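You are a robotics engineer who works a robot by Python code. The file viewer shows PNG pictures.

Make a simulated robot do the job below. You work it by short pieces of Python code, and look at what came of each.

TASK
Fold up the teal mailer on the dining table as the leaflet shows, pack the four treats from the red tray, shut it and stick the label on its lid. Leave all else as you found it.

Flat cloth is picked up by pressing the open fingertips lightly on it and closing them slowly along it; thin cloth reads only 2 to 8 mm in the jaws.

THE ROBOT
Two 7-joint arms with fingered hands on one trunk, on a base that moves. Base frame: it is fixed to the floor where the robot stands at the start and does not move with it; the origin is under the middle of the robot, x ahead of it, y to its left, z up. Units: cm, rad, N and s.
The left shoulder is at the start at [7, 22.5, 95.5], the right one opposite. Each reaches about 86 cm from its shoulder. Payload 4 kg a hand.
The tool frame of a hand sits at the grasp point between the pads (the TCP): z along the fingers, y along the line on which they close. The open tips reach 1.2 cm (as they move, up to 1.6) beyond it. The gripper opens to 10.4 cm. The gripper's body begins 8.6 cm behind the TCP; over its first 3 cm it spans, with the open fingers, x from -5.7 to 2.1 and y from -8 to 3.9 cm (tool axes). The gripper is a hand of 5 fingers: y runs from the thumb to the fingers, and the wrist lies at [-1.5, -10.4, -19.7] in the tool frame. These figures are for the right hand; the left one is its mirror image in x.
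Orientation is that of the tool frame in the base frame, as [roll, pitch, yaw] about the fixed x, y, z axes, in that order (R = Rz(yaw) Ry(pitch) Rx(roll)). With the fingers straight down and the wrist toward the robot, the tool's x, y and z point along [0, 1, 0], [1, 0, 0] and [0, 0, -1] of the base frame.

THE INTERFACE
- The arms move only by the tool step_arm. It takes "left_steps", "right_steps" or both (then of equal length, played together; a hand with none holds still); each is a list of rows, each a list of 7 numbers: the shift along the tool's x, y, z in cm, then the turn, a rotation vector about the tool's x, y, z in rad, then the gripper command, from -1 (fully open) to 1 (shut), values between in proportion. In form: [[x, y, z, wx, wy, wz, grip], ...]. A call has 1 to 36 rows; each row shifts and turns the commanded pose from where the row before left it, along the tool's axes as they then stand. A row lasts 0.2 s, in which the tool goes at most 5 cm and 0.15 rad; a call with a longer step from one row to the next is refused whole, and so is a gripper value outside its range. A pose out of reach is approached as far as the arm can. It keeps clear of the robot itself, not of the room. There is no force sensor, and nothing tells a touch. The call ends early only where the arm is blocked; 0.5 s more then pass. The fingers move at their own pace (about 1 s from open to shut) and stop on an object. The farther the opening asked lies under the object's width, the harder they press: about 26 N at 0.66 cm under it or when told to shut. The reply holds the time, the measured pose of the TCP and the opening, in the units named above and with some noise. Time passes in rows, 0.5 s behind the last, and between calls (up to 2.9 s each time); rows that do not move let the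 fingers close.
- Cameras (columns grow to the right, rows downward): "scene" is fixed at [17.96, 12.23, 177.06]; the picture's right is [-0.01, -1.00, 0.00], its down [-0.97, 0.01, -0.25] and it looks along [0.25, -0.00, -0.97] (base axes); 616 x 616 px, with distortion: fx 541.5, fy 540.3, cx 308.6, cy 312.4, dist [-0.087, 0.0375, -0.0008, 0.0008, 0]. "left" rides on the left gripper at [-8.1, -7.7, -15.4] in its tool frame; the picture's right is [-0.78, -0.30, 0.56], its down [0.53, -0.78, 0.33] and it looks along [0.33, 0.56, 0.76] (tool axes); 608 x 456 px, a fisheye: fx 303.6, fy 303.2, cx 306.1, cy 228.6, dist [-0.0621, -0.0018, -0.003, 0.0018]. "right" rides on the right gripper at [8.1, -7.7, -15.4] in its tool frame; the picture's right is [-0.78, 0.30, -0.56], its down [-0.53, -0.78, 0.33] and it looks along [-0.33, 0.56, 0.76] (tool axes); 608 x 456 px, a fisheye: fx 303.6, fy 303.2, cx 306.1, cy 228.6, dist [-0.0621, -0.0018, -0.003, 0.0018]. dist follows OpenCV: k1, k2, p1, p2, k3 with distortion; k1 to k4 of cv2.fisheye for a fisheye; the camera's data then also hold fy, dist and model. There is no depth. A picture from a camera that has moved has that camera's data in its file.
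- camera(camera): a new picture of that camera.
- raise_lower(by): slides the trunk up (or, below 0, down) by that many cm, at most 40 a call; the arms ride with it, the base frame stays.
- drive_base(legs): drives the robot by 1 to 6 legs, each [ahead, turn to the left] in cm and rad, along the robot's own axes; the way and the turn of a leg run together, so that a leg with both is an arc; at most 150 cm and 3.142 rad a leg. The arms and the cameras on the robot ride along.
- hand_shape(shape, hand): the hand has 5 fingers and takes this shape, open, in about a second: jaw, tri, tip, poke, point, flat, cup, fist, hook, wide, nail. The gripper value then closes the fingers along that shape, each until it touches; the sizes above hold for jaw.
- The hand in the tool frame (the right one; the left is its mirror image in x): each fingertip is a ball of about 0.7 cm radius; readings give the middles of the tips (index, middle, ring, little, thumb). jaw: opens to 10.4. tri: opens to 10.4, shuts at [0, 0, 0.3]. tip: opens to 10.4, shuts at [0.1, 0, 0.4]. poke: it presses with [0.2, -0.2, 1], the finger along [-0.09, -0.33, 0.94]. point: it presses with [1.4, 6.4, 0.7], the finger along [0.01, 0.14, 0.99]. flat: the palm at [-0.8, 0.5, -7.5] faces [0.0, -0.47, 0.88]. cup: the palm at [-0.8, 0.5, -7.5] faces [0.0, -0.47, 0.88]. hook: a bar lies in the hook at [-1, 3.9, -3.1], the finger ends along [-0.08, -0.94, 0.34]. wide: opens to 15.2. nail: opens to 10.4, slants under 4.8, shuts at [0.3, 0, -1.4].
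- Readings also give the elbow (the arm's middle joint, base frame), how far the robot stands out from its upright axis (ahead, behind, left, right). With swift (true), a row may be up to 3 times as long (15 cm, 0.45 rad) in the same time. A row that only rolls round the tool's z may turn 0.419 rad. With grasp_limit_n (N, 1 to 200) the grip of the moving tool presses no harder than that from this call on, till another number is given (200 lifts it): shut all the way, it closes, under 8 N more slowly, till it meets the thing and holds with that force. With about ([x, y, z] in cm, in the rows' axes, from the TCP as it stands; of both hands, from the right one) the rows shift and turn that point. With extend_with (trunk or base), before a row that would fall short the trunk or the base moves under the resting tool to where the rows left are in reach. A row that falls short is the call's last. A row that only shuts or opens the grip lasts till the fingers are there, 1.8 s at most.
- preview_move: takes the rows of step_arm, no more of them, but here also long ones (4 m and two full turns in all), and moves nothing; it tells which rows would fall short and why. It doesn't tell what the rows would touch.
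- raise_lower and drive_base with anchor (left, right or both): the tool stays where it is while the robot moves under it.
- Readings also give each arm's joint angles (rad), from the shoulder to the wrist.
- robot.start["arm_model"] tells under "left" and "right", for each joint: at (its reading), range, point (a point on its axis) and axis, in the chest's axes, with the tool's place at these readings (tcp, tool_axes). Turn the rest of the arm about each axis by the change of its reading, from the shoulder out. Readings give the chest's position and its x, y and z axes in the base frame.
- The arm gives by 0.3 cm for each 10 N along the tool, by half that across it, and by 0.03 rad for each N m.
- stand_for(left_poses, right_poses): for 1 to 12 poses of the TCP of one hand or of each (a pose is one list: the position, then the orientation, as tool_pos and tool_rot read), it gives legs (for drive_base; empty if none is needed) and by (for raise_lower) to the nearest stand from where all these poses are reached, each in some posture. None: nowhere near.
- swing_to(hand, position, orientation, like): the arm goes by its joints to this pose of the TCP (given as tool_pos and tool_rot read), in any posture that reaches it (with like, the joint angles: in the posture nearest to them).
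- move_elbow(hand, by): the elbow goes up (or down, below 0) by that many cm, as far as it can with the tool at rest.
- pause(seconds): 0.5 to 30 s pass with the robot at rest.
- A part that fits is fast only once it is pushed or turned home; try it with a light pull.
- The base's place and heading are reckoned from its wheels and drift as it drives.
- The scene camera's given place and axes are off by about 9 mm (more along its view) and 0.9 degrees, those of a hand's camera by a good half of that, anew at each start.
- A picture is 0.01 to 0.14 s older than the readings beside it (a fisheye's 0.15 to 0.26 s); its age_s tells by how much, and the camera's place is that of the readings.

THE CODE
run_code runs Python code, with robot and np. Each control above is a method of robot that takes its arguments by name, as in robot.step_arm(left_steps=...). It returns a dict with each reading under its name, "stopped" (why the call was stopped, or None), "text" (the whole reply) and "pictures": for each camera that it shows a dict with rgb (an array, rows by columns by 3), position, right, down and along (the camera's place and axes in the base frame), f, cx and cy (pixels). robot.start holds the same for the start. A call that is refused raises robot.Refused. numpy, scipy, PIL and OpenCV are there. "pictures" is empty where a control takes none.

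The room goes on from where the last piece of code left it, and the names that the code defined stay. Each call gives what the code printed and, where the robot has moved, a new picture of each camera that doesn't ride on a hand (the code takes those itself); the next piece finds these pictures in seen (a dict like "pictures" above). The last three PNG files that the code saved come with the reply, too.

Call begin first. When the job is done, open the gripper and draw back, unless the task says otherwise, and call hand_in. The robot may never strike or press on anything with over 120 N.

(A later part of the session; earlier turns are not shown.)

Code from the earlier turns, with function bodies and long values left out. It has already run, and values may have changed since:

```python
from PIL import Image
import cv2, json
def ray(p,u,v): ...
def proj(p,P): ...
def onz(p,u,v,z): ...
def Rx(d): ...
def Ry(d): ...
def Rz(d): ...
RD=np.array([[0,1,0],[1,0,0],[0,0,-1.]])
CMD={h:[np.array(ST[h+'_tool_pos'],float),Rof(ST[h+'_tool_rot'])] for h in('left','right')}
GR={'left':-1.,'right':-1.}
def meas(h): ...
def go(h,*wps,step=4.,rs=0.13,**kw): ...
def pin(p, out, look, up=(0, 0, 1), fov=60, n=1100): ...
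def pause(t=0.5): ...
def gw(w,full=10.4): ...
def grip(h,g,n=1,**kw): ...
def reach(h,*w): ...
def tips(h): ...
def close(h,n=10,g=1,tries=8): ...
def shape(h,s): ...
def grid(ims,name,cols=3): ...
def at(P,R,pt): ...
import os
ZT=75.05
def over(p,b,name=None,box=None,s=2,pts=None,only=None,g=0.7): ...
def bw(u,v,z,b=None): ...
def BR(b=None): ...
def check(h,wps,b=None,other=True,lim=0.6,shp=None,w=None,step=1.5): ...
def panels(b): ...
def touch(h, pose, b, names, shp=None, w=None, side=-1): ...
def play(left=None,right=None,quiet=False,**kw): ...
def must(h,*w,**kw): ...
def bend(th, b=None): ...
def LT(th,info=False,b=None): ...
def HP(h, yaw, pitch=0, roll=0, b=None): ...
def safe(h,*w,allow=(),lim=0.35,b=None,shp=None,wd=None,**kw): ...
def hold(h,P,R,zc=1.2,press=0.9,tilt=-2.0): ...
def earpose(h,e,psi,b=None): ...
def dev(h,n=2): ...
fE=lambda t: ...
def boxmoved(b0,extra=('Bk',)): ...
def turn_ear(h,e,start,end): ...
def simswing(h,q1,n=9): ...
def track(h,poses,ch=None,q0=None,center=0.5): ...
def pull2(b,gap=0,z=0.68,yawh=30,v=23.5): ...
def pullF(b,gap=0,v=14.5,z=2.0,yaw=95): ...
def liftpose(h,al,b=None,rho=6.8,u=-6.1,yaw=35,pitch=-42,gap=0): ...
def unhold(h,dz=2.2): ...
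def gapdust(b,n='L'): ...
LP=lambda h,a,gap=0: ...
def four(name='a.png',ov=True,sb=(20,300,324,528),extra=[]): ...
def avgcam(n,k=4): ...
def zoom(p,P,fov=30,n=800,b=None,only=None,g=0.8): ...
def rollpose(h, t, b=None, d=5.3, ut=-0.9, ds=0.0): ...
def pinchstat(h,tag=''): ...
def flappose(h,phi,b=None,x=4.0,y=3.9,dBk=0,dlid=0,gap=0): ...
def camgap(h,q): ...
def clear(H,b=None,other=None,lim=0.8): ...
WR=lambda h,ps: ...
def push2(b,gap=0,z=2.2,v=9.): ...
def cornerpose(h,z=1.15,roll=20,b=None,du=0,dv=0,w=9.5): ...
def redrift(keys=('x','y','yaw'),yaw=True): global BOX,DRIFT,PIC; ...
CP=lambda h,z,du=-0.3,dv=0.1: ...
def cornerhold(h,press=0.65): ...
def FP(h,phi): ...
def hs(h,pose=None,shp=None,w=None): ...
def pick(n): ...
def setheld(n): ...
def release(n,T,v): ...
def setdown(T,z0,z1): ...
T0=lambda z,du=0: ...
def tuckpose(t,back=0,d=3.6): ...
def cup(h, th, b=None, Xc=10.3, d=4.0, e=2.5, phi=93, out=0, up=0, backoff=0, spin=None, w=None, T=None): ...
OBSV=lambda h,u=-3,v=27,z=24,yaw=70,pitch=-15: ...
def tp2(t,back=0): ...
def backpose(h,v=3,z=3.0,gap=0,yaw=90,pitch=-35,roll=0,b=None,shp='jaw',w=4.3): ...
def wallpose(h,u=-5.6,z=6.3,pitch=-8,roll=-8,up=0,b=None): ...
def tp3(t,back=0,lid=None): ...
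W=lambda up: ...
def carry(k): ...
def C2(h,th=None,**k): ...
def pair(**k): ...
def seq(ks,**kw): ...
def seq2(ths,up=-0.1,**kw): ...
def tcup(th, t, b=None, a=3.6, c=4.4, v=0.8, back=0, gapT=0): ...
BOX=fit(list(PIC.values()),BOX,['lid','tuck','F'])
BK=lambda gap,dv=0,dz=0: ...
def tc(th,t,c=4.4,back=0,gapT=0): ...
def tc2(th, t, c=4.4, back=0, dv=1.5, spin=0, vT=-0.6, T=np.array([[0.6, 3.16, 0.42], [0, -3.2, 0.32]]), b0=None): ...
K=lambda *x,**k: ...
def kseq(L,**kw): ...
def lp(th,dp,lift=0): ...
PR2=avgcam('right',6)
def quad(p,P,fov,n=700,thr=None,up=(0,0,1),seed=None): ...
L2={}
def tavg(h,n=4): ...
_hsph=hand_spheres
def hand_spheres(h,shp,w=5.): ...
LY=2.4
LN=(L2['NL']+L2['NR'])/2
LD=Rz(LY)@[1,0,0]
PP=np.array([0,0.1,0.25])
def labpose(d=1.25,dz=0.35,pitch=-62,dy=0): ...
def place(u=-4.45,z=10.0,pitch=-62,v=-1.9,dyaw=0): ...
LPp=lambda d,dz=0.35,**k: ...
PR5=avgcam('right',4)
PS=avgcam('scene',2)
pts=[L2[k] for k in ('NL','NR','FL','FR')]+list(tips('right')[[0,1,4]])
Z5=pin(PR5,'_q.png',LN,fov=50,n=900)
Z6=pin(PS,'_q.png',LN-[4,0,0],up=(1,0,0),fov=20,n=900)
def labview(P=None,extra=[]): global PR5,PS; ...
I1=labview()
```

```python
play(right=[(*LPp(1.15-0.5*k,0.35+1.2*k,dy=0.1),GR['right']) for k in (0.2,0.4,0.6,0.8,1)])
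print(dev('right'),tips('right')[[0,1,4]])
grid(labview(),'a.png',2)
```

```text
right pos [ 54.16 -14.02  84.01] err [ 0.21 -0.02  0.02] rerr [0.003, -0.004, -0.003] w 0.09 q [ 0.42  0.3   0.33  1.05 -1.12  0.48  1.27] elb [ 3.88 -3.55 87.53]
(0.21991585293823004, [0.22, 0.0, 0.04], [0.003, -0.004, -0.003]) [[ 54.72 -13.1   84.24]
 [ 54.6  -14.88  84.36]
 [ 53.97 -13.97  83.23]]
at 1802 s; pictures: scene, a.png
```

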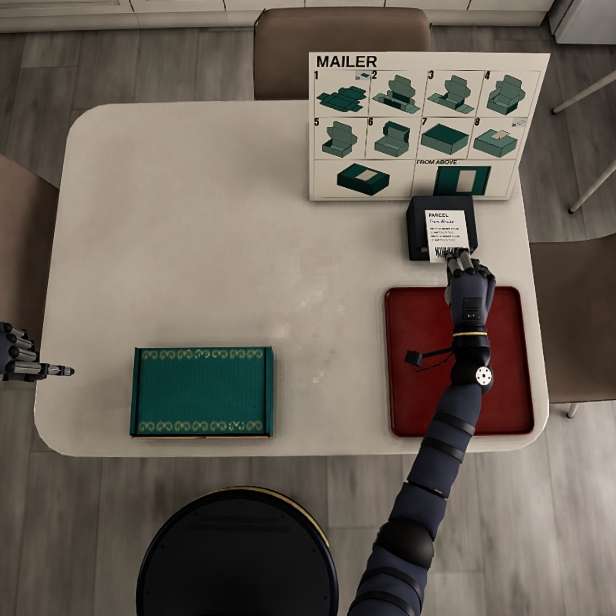

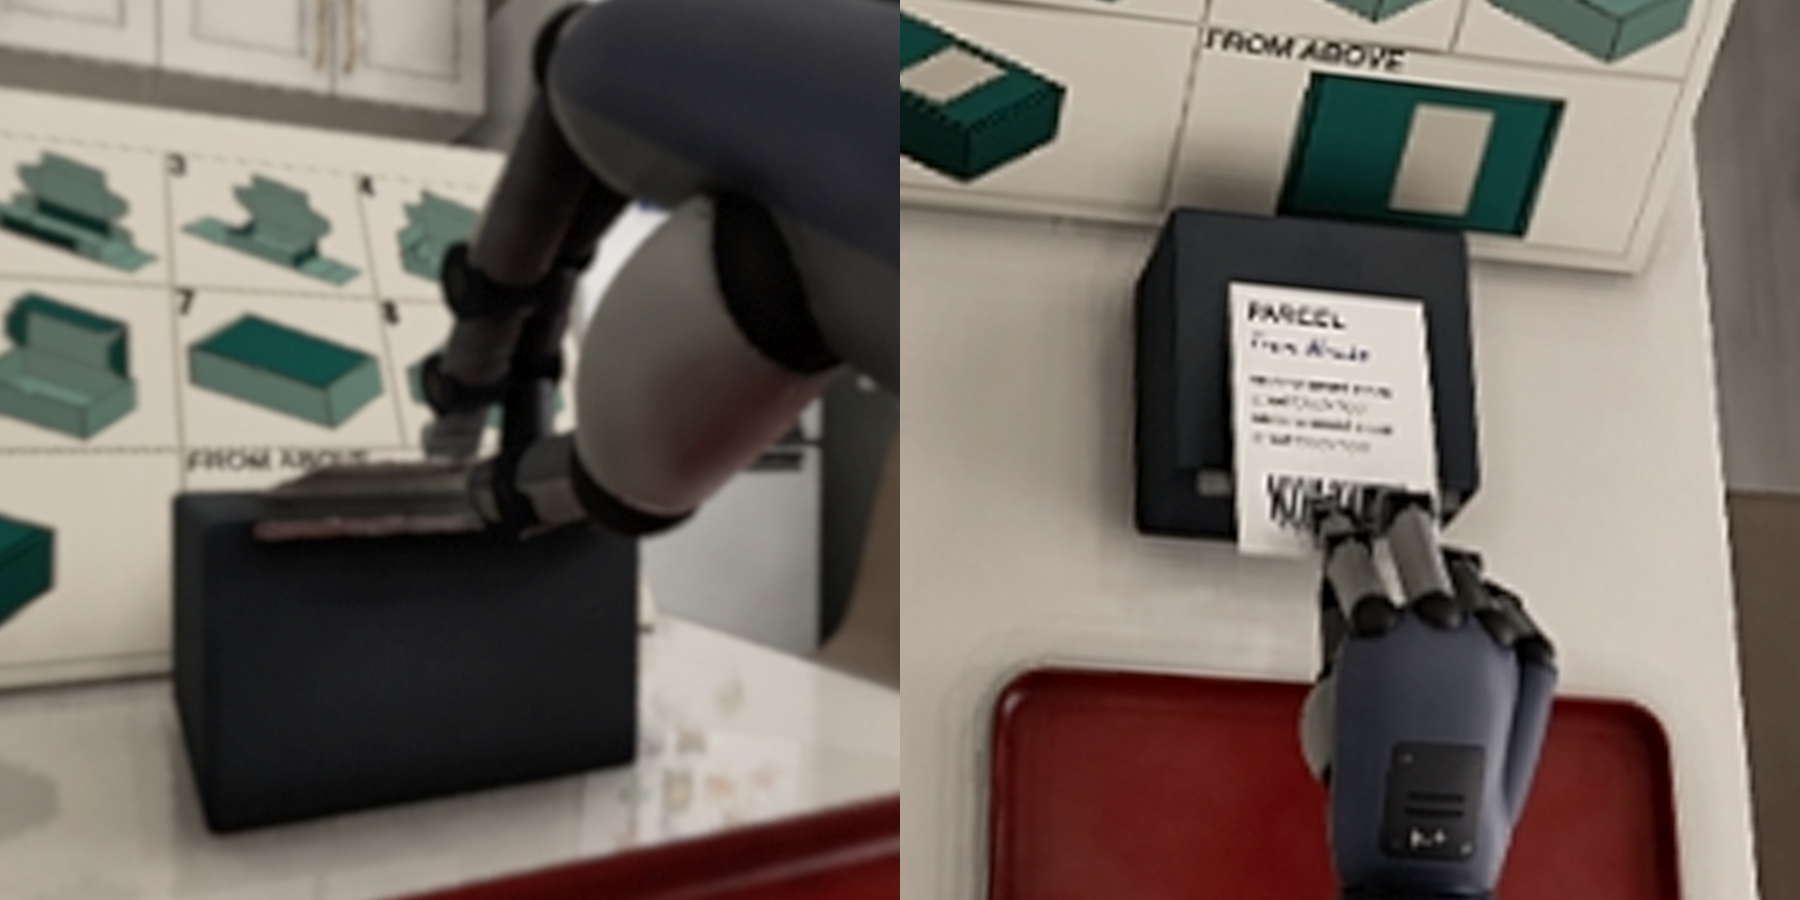

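```python
play(right=[(*LPp(0.65,1.55+k,dy=0.1),GR['right']) for k in (0.4,0.8,1.3,1.9,2.5,3.2,4,4.8,5.6,6.5,7.5)])
print(dev('right'),tips('right')[[0,1,4]])
grid(labview(),'a.png',2)
```

```text
right pos [ 54.06 -14.09  91.63] err [ 0.11 -0.09  0.14] rerr [0.002, -0.0, -0.006] w 0.02 q [ 0.38  0.49  0.1   1.28 -1.28  0.26  1.73] elb [ 2.09 -9.05 89.39]
(0.21173523854702644, [0.13, -0.1, 0.13], [0.002, -0.002, -0.003]) [[ 54.58 -13.22  91.65]
 [ 54.57 -15.11  91.78]
 [ 53.85 -14.14  90.92]]
at 1806 s; pictures: scene, a.png
```

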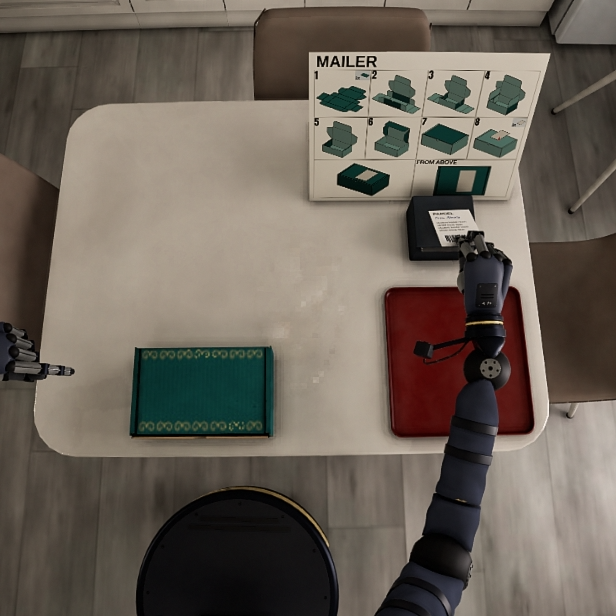

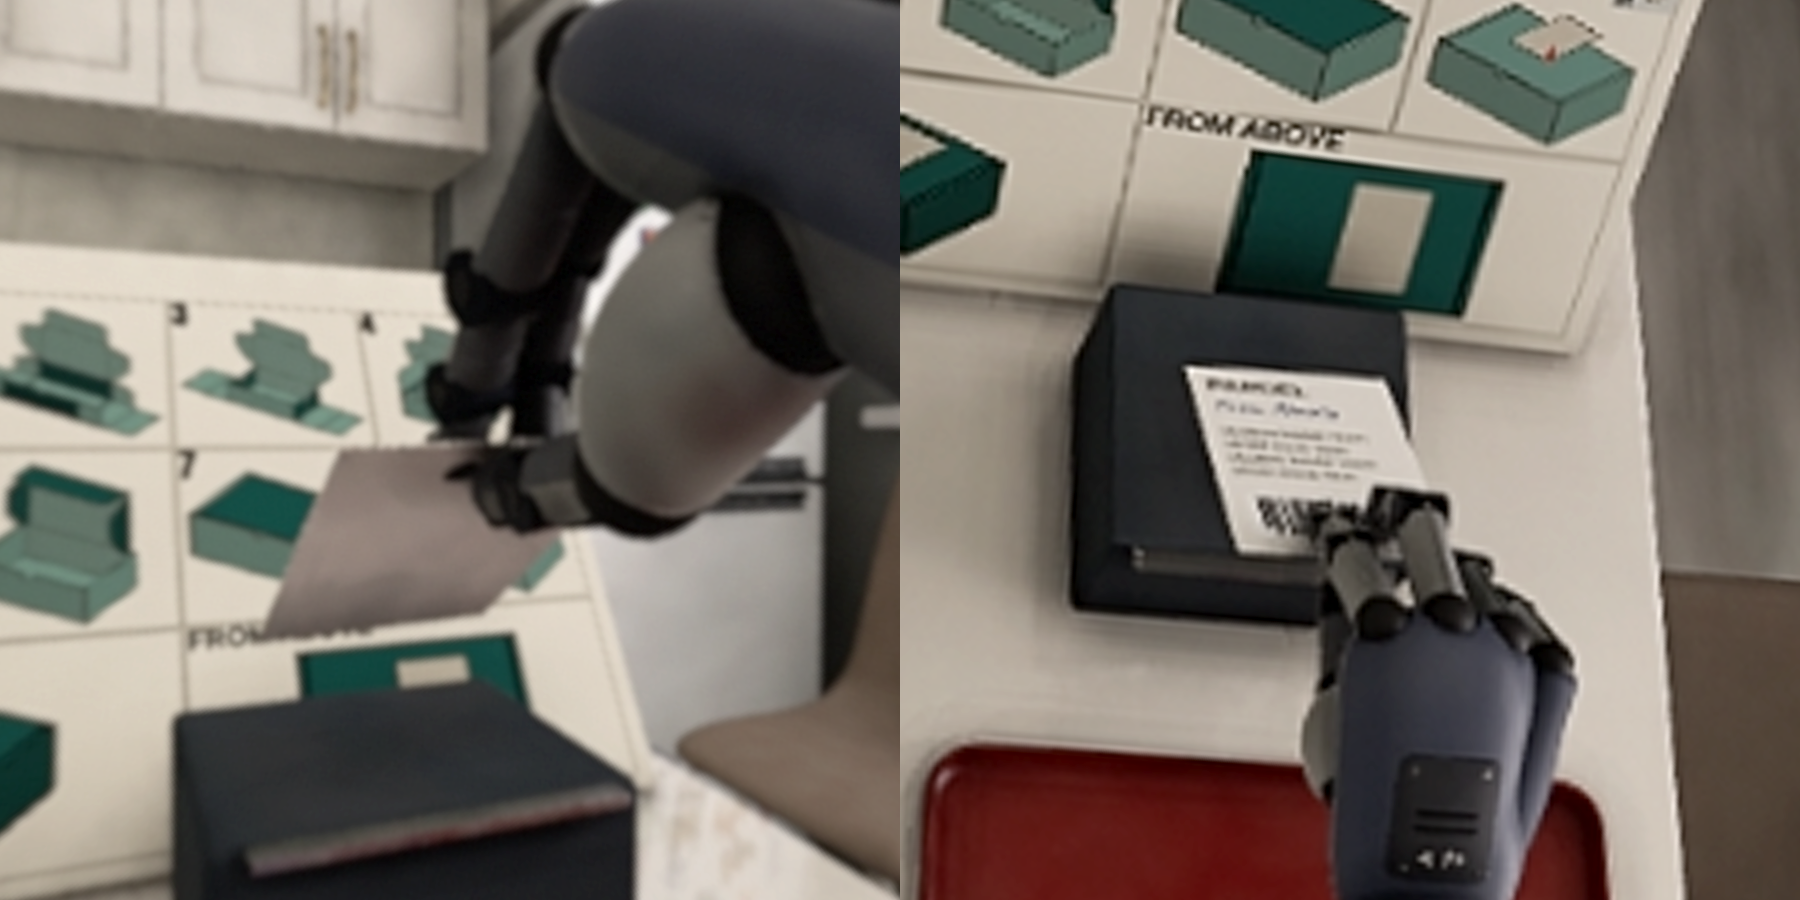

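```python
W=[(CMD['right'][0]+[-4,2,2],None),place(z=19,pitch=-60,u=8,v=-26),place(z=18,pitch=-60,u=2,v=-12),place(z=17,pitch=-60,u=-3.2)]
print(check('right',W)); must('right',*W,step=2.2,rs=0.06)
PIC={n:avgcam(n,3) for n in ('scene','right','left')}
Pc=bw(0.5,-1.9,13)
ZL=pin(PIC['left'],'_q.png',Pc,fov=42,n=900); ZR=pin(PIC['right'],'_q.png',Pc,fov=60,n=900); ZC=pin(PIC['scene'],'_q.png',Pc,up=(1,0,0),fov=19,n=900); os.remove('_q.png')
grid([over(Z,BOX,s=1,g=1.1,only=['F','Bk','sL','sR','lid']) for Z in (ZL,ZR,ZC)],'a.png',2)
```

```text
{}
right pos [25.37 28.96 92.17] err [0.19 0.01 0.08] rerr [0.002, -0.0, -0.007] w 0.18 q [ 0.    0.25 -1.06  2.18 -1.38 -1.09  1.2 ] elb [-9.68  0.06 83.05]
at 1811 s; pictures: scene, a.png
```

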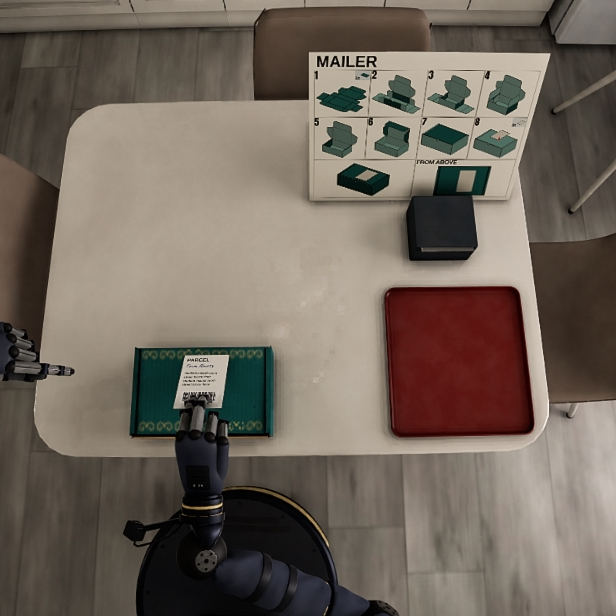

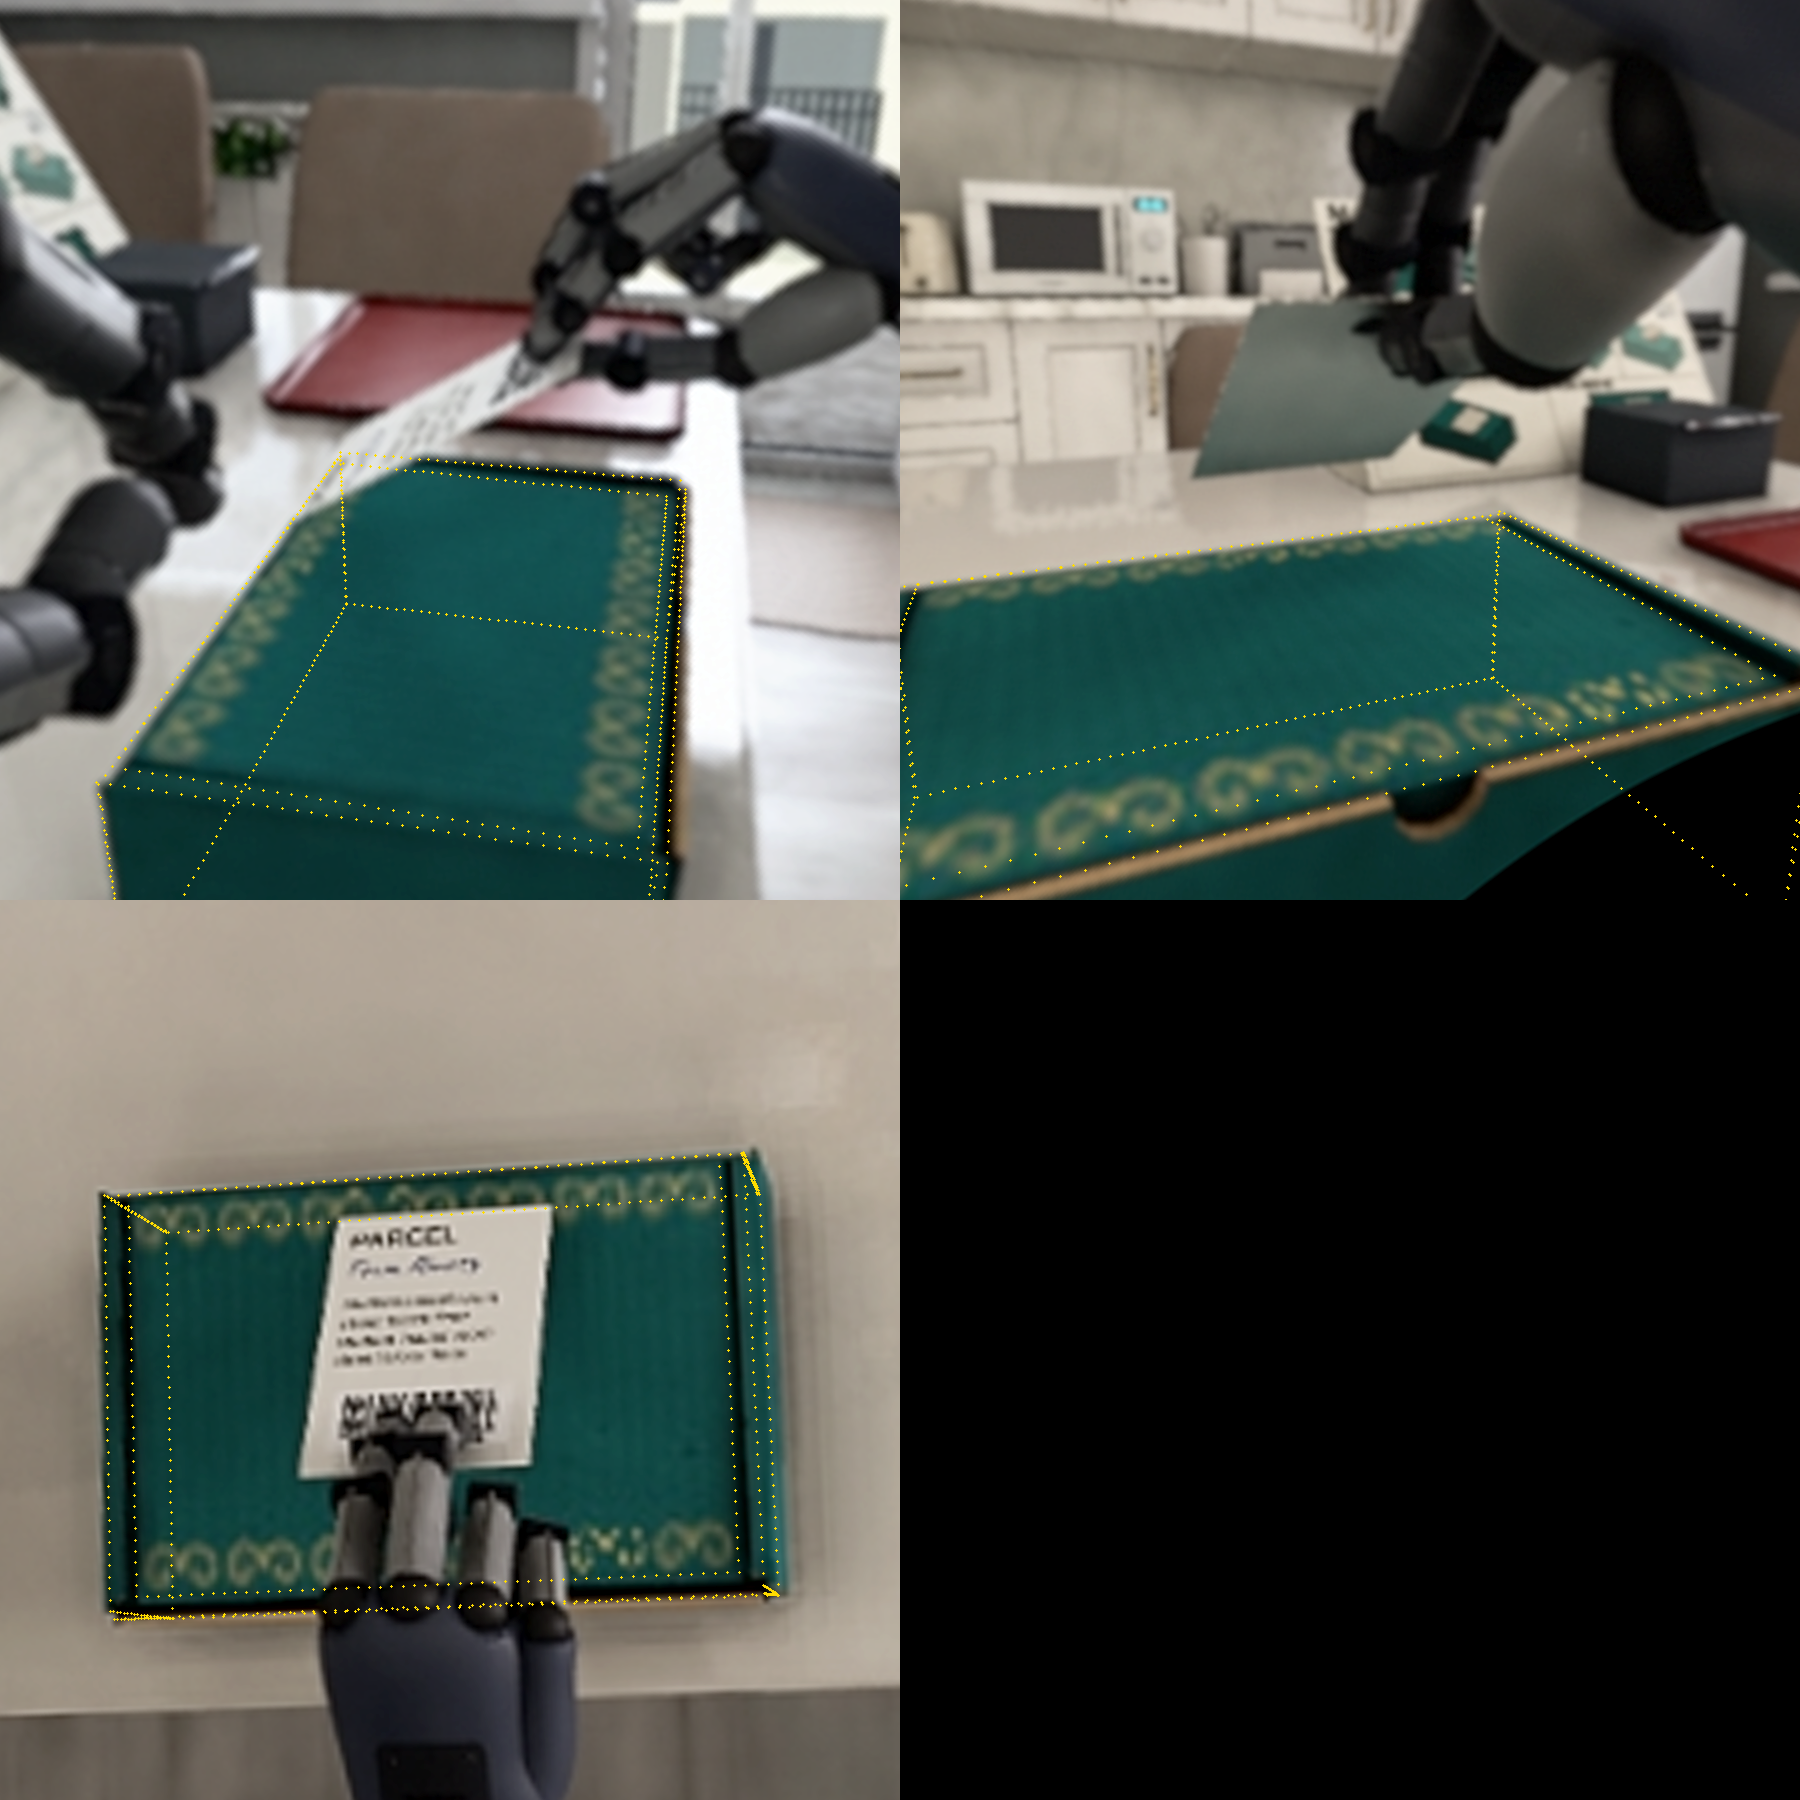

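```python
from scipy.optimize import least_squares
LW,LLn=7.75,11.35
LC={'NL':[-LLn/2,LW/2,0],'NR':[-LLn/2,-LW/2,0],'FL':[LLn/2,LW/2,0],'FR':[LLn/2,-LW/2,0]}
def lpts(x): 
    R=BR()@Rz(x[3])@Ry(x[4])@Rx(x[5]); return {k:bw(*x[:3])+R@v for k,v in LC.items()}
def fitlab(obs,x0):
    def f(x):
        P=lpts(x); return np.concatenate([np.cross(ray(Z,u,v)[1],P[k]-Z['position'])*w for Z,k,u,v,w in obs])
    r=least_squares(f,x0); print('label',np.round(r.x,2),'res',np.round(np.linalg.norm(r.fun.reshape(-1,3),axis=1),2)); return r.x
obs=[(ZC,'FL',339,320,1),(ZC,'FR',553,306,1),(ZC,'NL',299,579,1),(ZC,'NR',530,565,1),(ZR,'FL',294,478,1),(ZR,'FR',491,457,1),(ZR,'NL',355,304,1),(ZL,'FL',295,521,.5),(ZL,'NL',581,367,.5)]
X=fitlab(obs,[0.5,-1.9,14,0,33,0])
for k,v in lpts(X).items(): print(k,np.round((v-bw(0,0,0))@BR(),2))
print('tips',np.round((tips('right')[[0,1,4]]-bw(0,0,0))@BR(),2))
for nm,(u,v) in dict(BLout=(100,293),BRout=(757,250),FLout=(108,722),FRout=(785,697),lidBL=(133,294),lidBR=(722,254),lidFL=(143,697),lidFR=(735,677)).items(): print(nm,np.round((onz(ZC,u,v,ZT+7.8)-bw(0,0,0))@BR(),2))
grid([over(Z,None,s=1,g=1.1,pts=list(lpts(X).values())) for Z in (ZL,ZR,ZC)],'a.png',2)
```

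```text
label [ 0.66 -1.65 14.56 -0.78 32.85 -2.16] res [0.14 0.15 0.09 0.2  0.25 0.14 0.22 0.24 0.2 ]
NL [-4.13  2.29 17.51]
NR [-4.08 -5.46 17.76]
FL [ 5.4   2.16 11.36]
FR [ 5.46 -5.59 11.6 ]
tips [[-2.8  -0.99 17.24]
 [-2.89 -2.96 17.29]
 [-3.48 -2.07 16.29]]
BLout [ 7.84 12.08  7.8 ]
BRout [  7.77 -12.3    7.8 ]
FLout [-8.06 11.99  7.8 ]
FRout [ -8.1  -12.53   7.8 ]
lidBL [ 7.72 10.8   7.8 ]
lidBR [  7.71 -11.05   7.8 ]
lidFL [-7.2  10.65  7.8 ]
lidFR [ -7.34 -10.83   7.8 ]
at 1811 s; pictures: a.png
```

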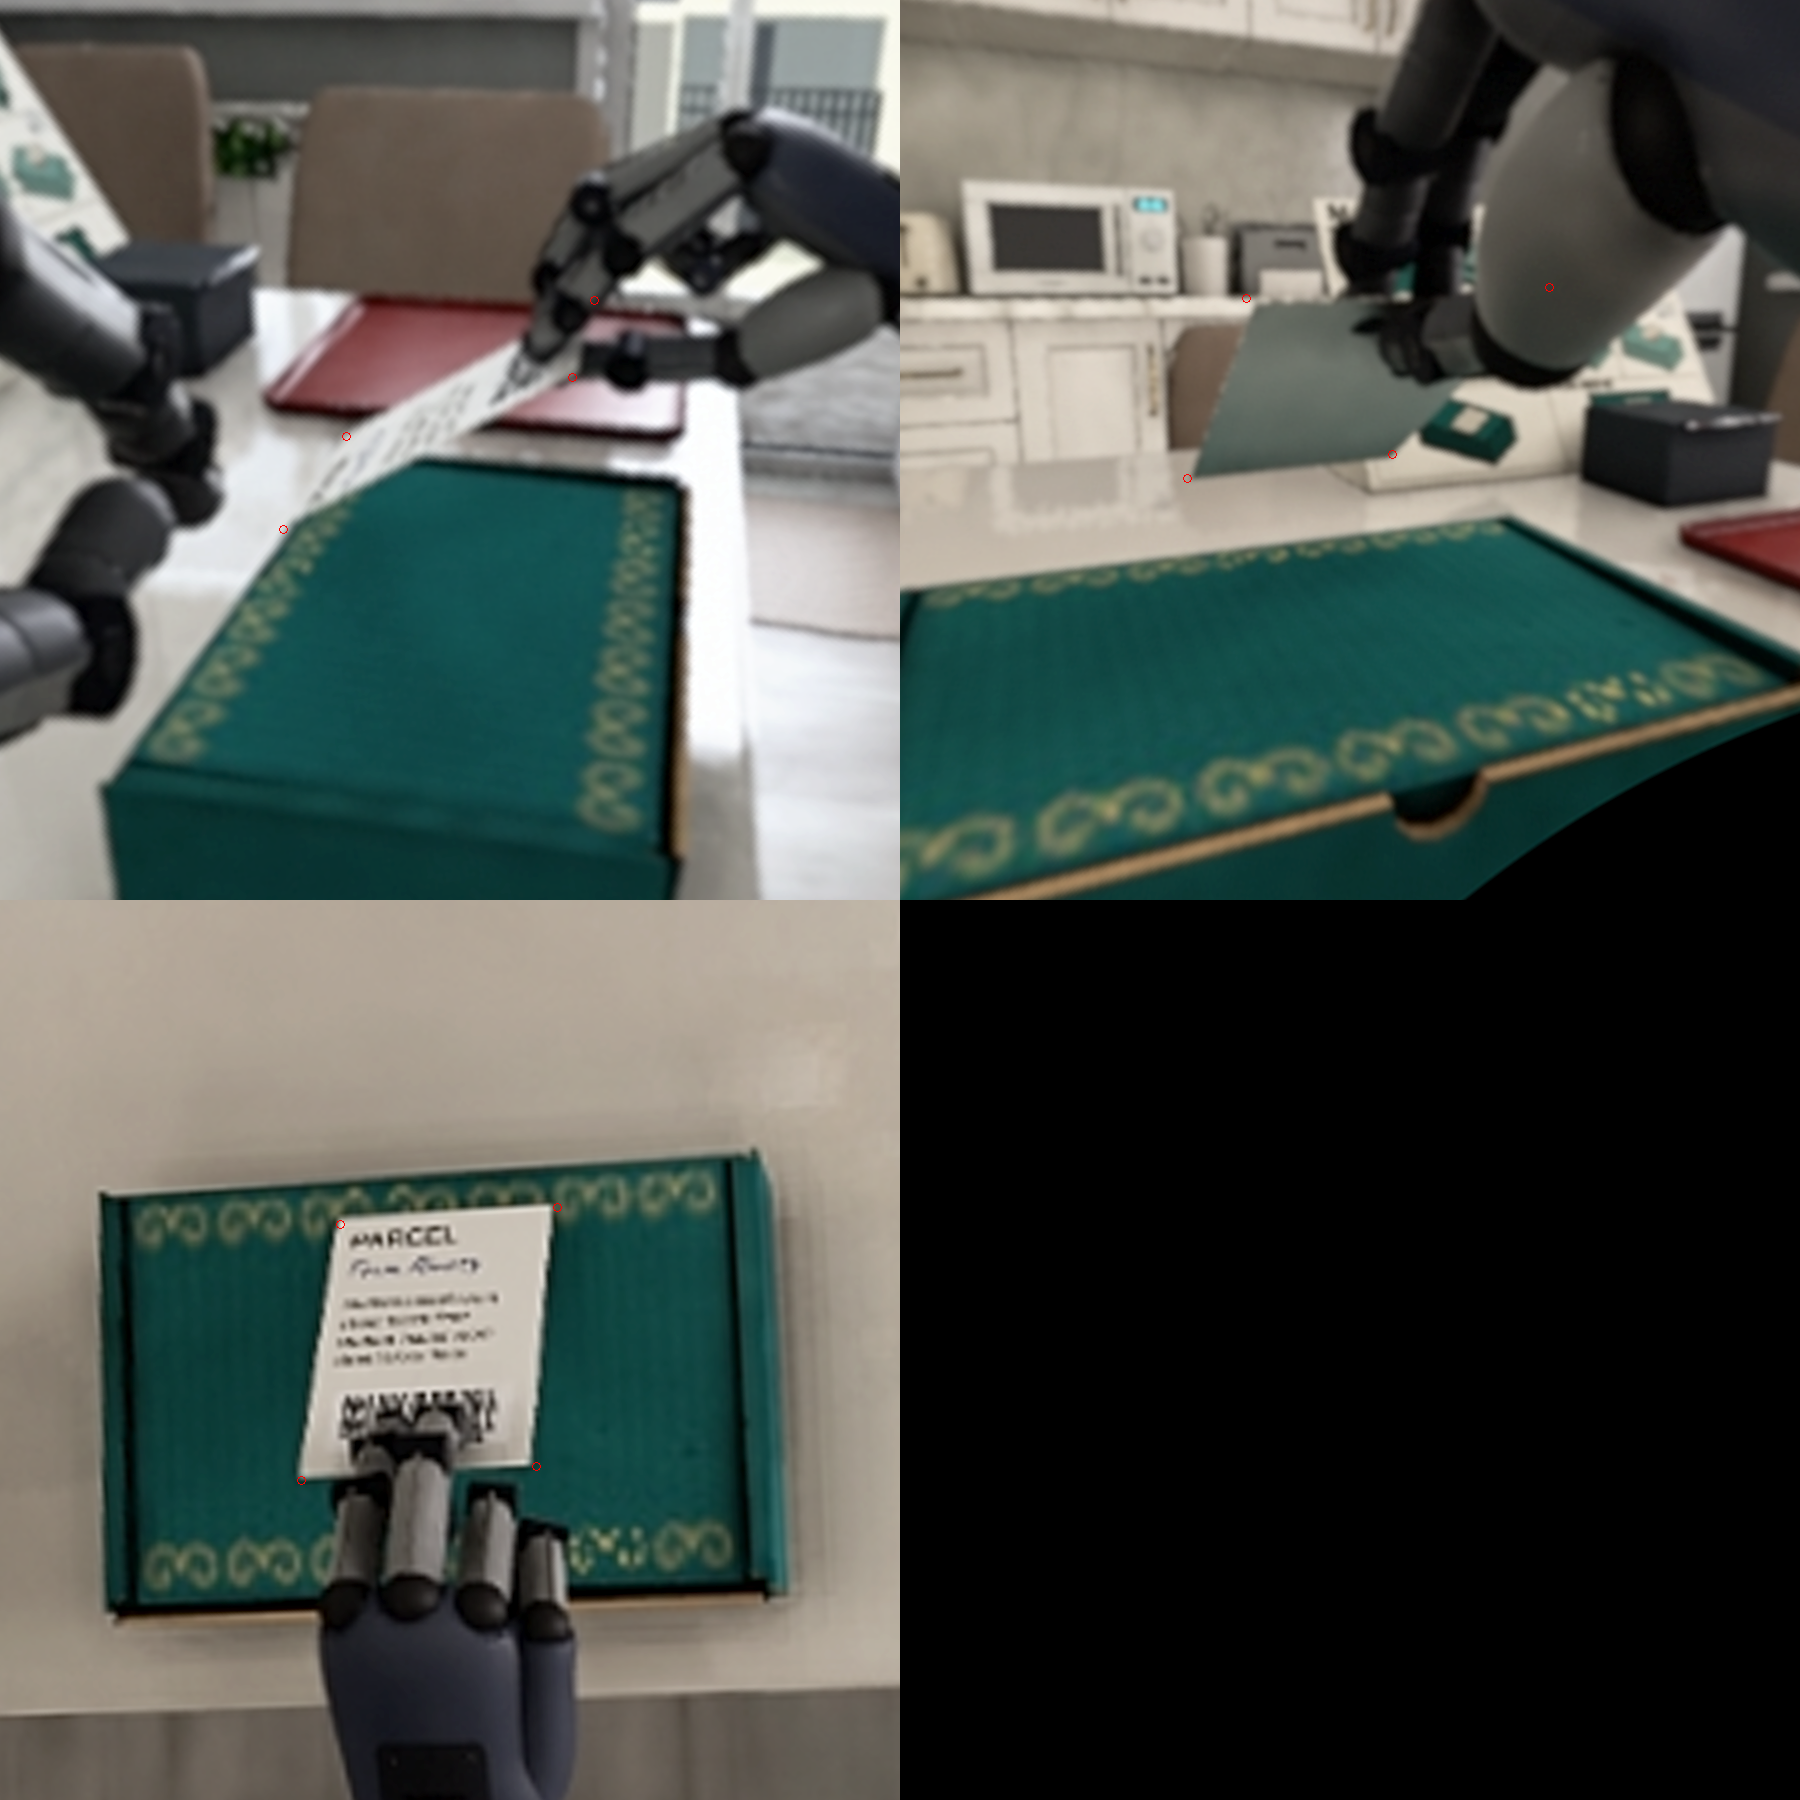

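```python
PS=avgcam('scene',8)
TLs,TRs,BRs,BLs=(309.5,52),(551,54.5),(510,200.5),(309,201)
cBL=onz(PS,*BLs,ZT+0.2); cBR=onz(PS,*BRs,ZT+0.2); ex=(cBR-cBL); Wd=np.linalg.norm(ex); ex/=Wd
def top(t,uv):
    o,d=ray(PS,*uv); return o+d*t
r=least_squares(lambda t:[(top(t[0],TLs)-cBL)@ex,(top(t[1],TRs)-cBR)@ex,top(t[0],TLs)[2]-top(t[1],TRs)[2]],[95,100]); cTL=top(r.x[0],TLs); cTR=top(r.x[1],TRs)
ey=(cTL+cTR-cBL-cBR)/2; Ht=np.linalg.norm(ey); ey/=Ht; print(np.round([cBL,cBR,cTL,cTR],1),Wd,Ht)
def rect_(p,x0,x1,y0,y1,s=60):
    xs=x0+(np.arange(int((x1-x0)*s))+.5)/s; ys=y1-(np.arange(int((y1-y0)*s))+.5)/s; Xg,Yg=np.meshgrid(xs,ys)
    uv=proj(p,(cBL+Xg[...,None]*ex+Yg[...,None]*ey).reshape(-1,3)).astype(np.float32)
    return cv2.remap(p['rgb'],uv[:,0].reshape(Xg.shape),uv[:,1].reshape(Xg.shape),cv2.INTER_CUBIC)
RI=[rect_(p_,Wd-18,Wd-3,-0.5,10.5) for p_ in (PS,PR2)]
grid([Image.fromarray((255*(im/255.)**0.6).astype(np.uint8)) for im in RI],'a.png',2)
def cross(v,thr):
    i=np.where((v[:-1]-thr)*(v[1:]-thr)<0)[0]; return np.round(i+(thr-v[i])/(v[i+1]-v[i]),0)
for im in RI:
    g=im[...,0].astype(float); thr=(np.percentile(g,70)+np.percentile(g,8))/2
    print([ (y,cross(g[y-6:y+6].mean(0),thr).tolist()) for y in (230,290,350)])
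    print([ (x,cross(g[:,x-6:x+6].mean(1),thr).tolist()) for x in (520,580,620)])
```

```text
[[ 69.2  12.6  75.2]
 [ 70.4 -29.7  75.3]
 [ 84.7  12.9 100.8]
 [ 85.7 -29.3 100.8]] 42.33604372422654 29.876601385281525
[(230, [76.0, 356.0, 551.0, 723.0]), (290, [76.0, 356.0, 551.0, 724.0]), (350, [75.0, 356.0, 551.0, 722.0])]
[(520, [145.0, 202.0, 492.0]), (580, [145.0, 549.0, 578.0]), (620, [145.0, 549.0])]
[(230, [85.0, 359.0, 557.0, 723.0]), (290, [85.0, 360.0, 557.0, 724.0]), (350, [82.0, 364.0, 556.0, 723.0])]
[(520, [136.0, 188.0, 480.0, 545.0]), (580, [135.0, 541.0]), (620, [135.0, 539.0])]
at 1811 s; pictures: a.png
```

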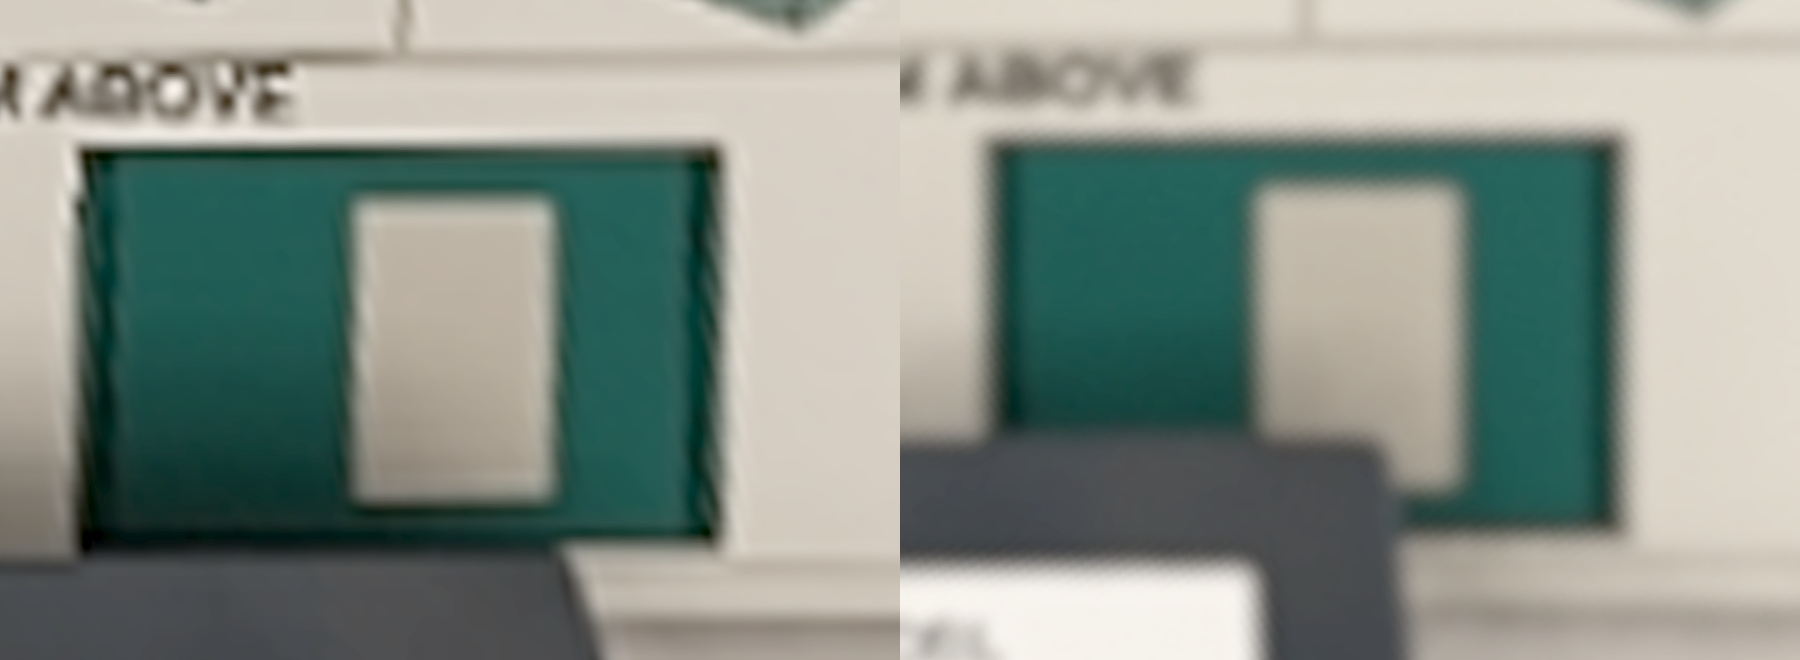

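```python
TIPL=tavg('left',3)[0]; print(TIPL)
def LF(u,v,z,yaw=88,pitch=-10): R=HP('left',yaw,pitch); return (at(bw(u,v,z),R,TIPL),R)
for ps in (LF(4,8,13),LF(4,6,8.6),LF(4.2,-2.15,8.8)):
    print(clear(hs('left',ps),BOX,hs('right',place(z=9.4,v=-2.3)),1.0),np.round(WR('left',ps)))
for q,e,m,el in track('left',[LF(4,8,13),LF(4,6,8.6),LF(4.2,-2.15,8.8)]): print(np.round(q,2),round(e,2),round(m,2),np.round(el))
print(reach('left',LF(4,8,13),LF(4,6,8.6),LF(4.2,-2.15,10),LF(4.2,-2.15,8.8),LF(0,-2.15,8.8),LF(-4,-2.15,8.8)))
```

```text
[-1.27  6.26 -0.01]
{} [ 34.  59. 105.]
{'lid:index': -0.1, 'sL:thumb': 0.9, 'pL:thumb': 0.9, 'iL:thumb': 0.9} [ 34.  57. 100.]
{'lid:index': 0.1} [ 34.  49. 100.]
[ 1.29  0.93 -1.52  1.63 -1.02  0.92  2.03] 0.0 0.88 [  9.  77. 110.]
[ 1.16  0.86 -1.45  1.59 -1.11  0.88  2.03] 0.0 0.93 [ 10.  76. 106.]
[ 1.22  0.69 -1.53  1.58 -1.21  0.78  2.22] 0.0 0.79 [ 14.  72. 106.]
(True, 'every row is in reach')
at 1813 s; pictures: scene
```

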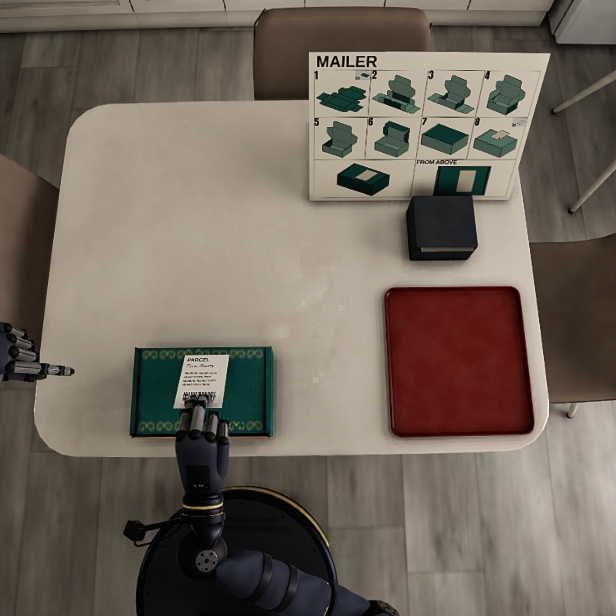

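```python
safe('left',LF(4.2,9,13),LF(4.2,5,10),quiet=True)
for z in (9.3,9.0,8.8,8.6,8.4,8.2,8.0):
    go('left',LF(4.2,5,z),quiet=True); d=dev('left',4); print(z,d[1],d[2],np.round((tips('left')[0]-bw(0,0,0))@BR(),2))
    if z<9 and d[1][2]>0.33: break
go('left',LF(4.2,6,10.5),step=0.8,quiet=True)
PIC={n:avgcam(n,2) for n in ('scene','right','left')}; four('a.png',ov=False)
```

```text
9.3 [-0.19, -0.01, -0.12] [0.001, 0.001, 0.003] [4.03 4.99 9.18]
9.0 [-0.09, 0.16, -0.03] [0.001, 0.001, 0.003] [4.13 5.16 8.96]
8.8 [-0.15, 0.11, -0.08] [0.001, 0.001, 0.003] [4.06 5.12 8.71]
8.6 [-0.22, 0.07, -0.13] [0.001, 0.001, 0.003] [4.   5.07 8.46]
8.4 [-0.14, 0.08, -0.08] [-0.005, 0.002, 0.003] [3.93 5.04 8.34]
8.2 [-0.07, -0.09, 0.2] [-0.006, 0.004, 0.003] [4.   4.88 8.41]
8.0 [-0.16, 0.02, 0.3] [-0.013, 0.001, 0.004] [3.91 4.94 8.3 ]
at 1834 s; pictures: scene, a.png
```

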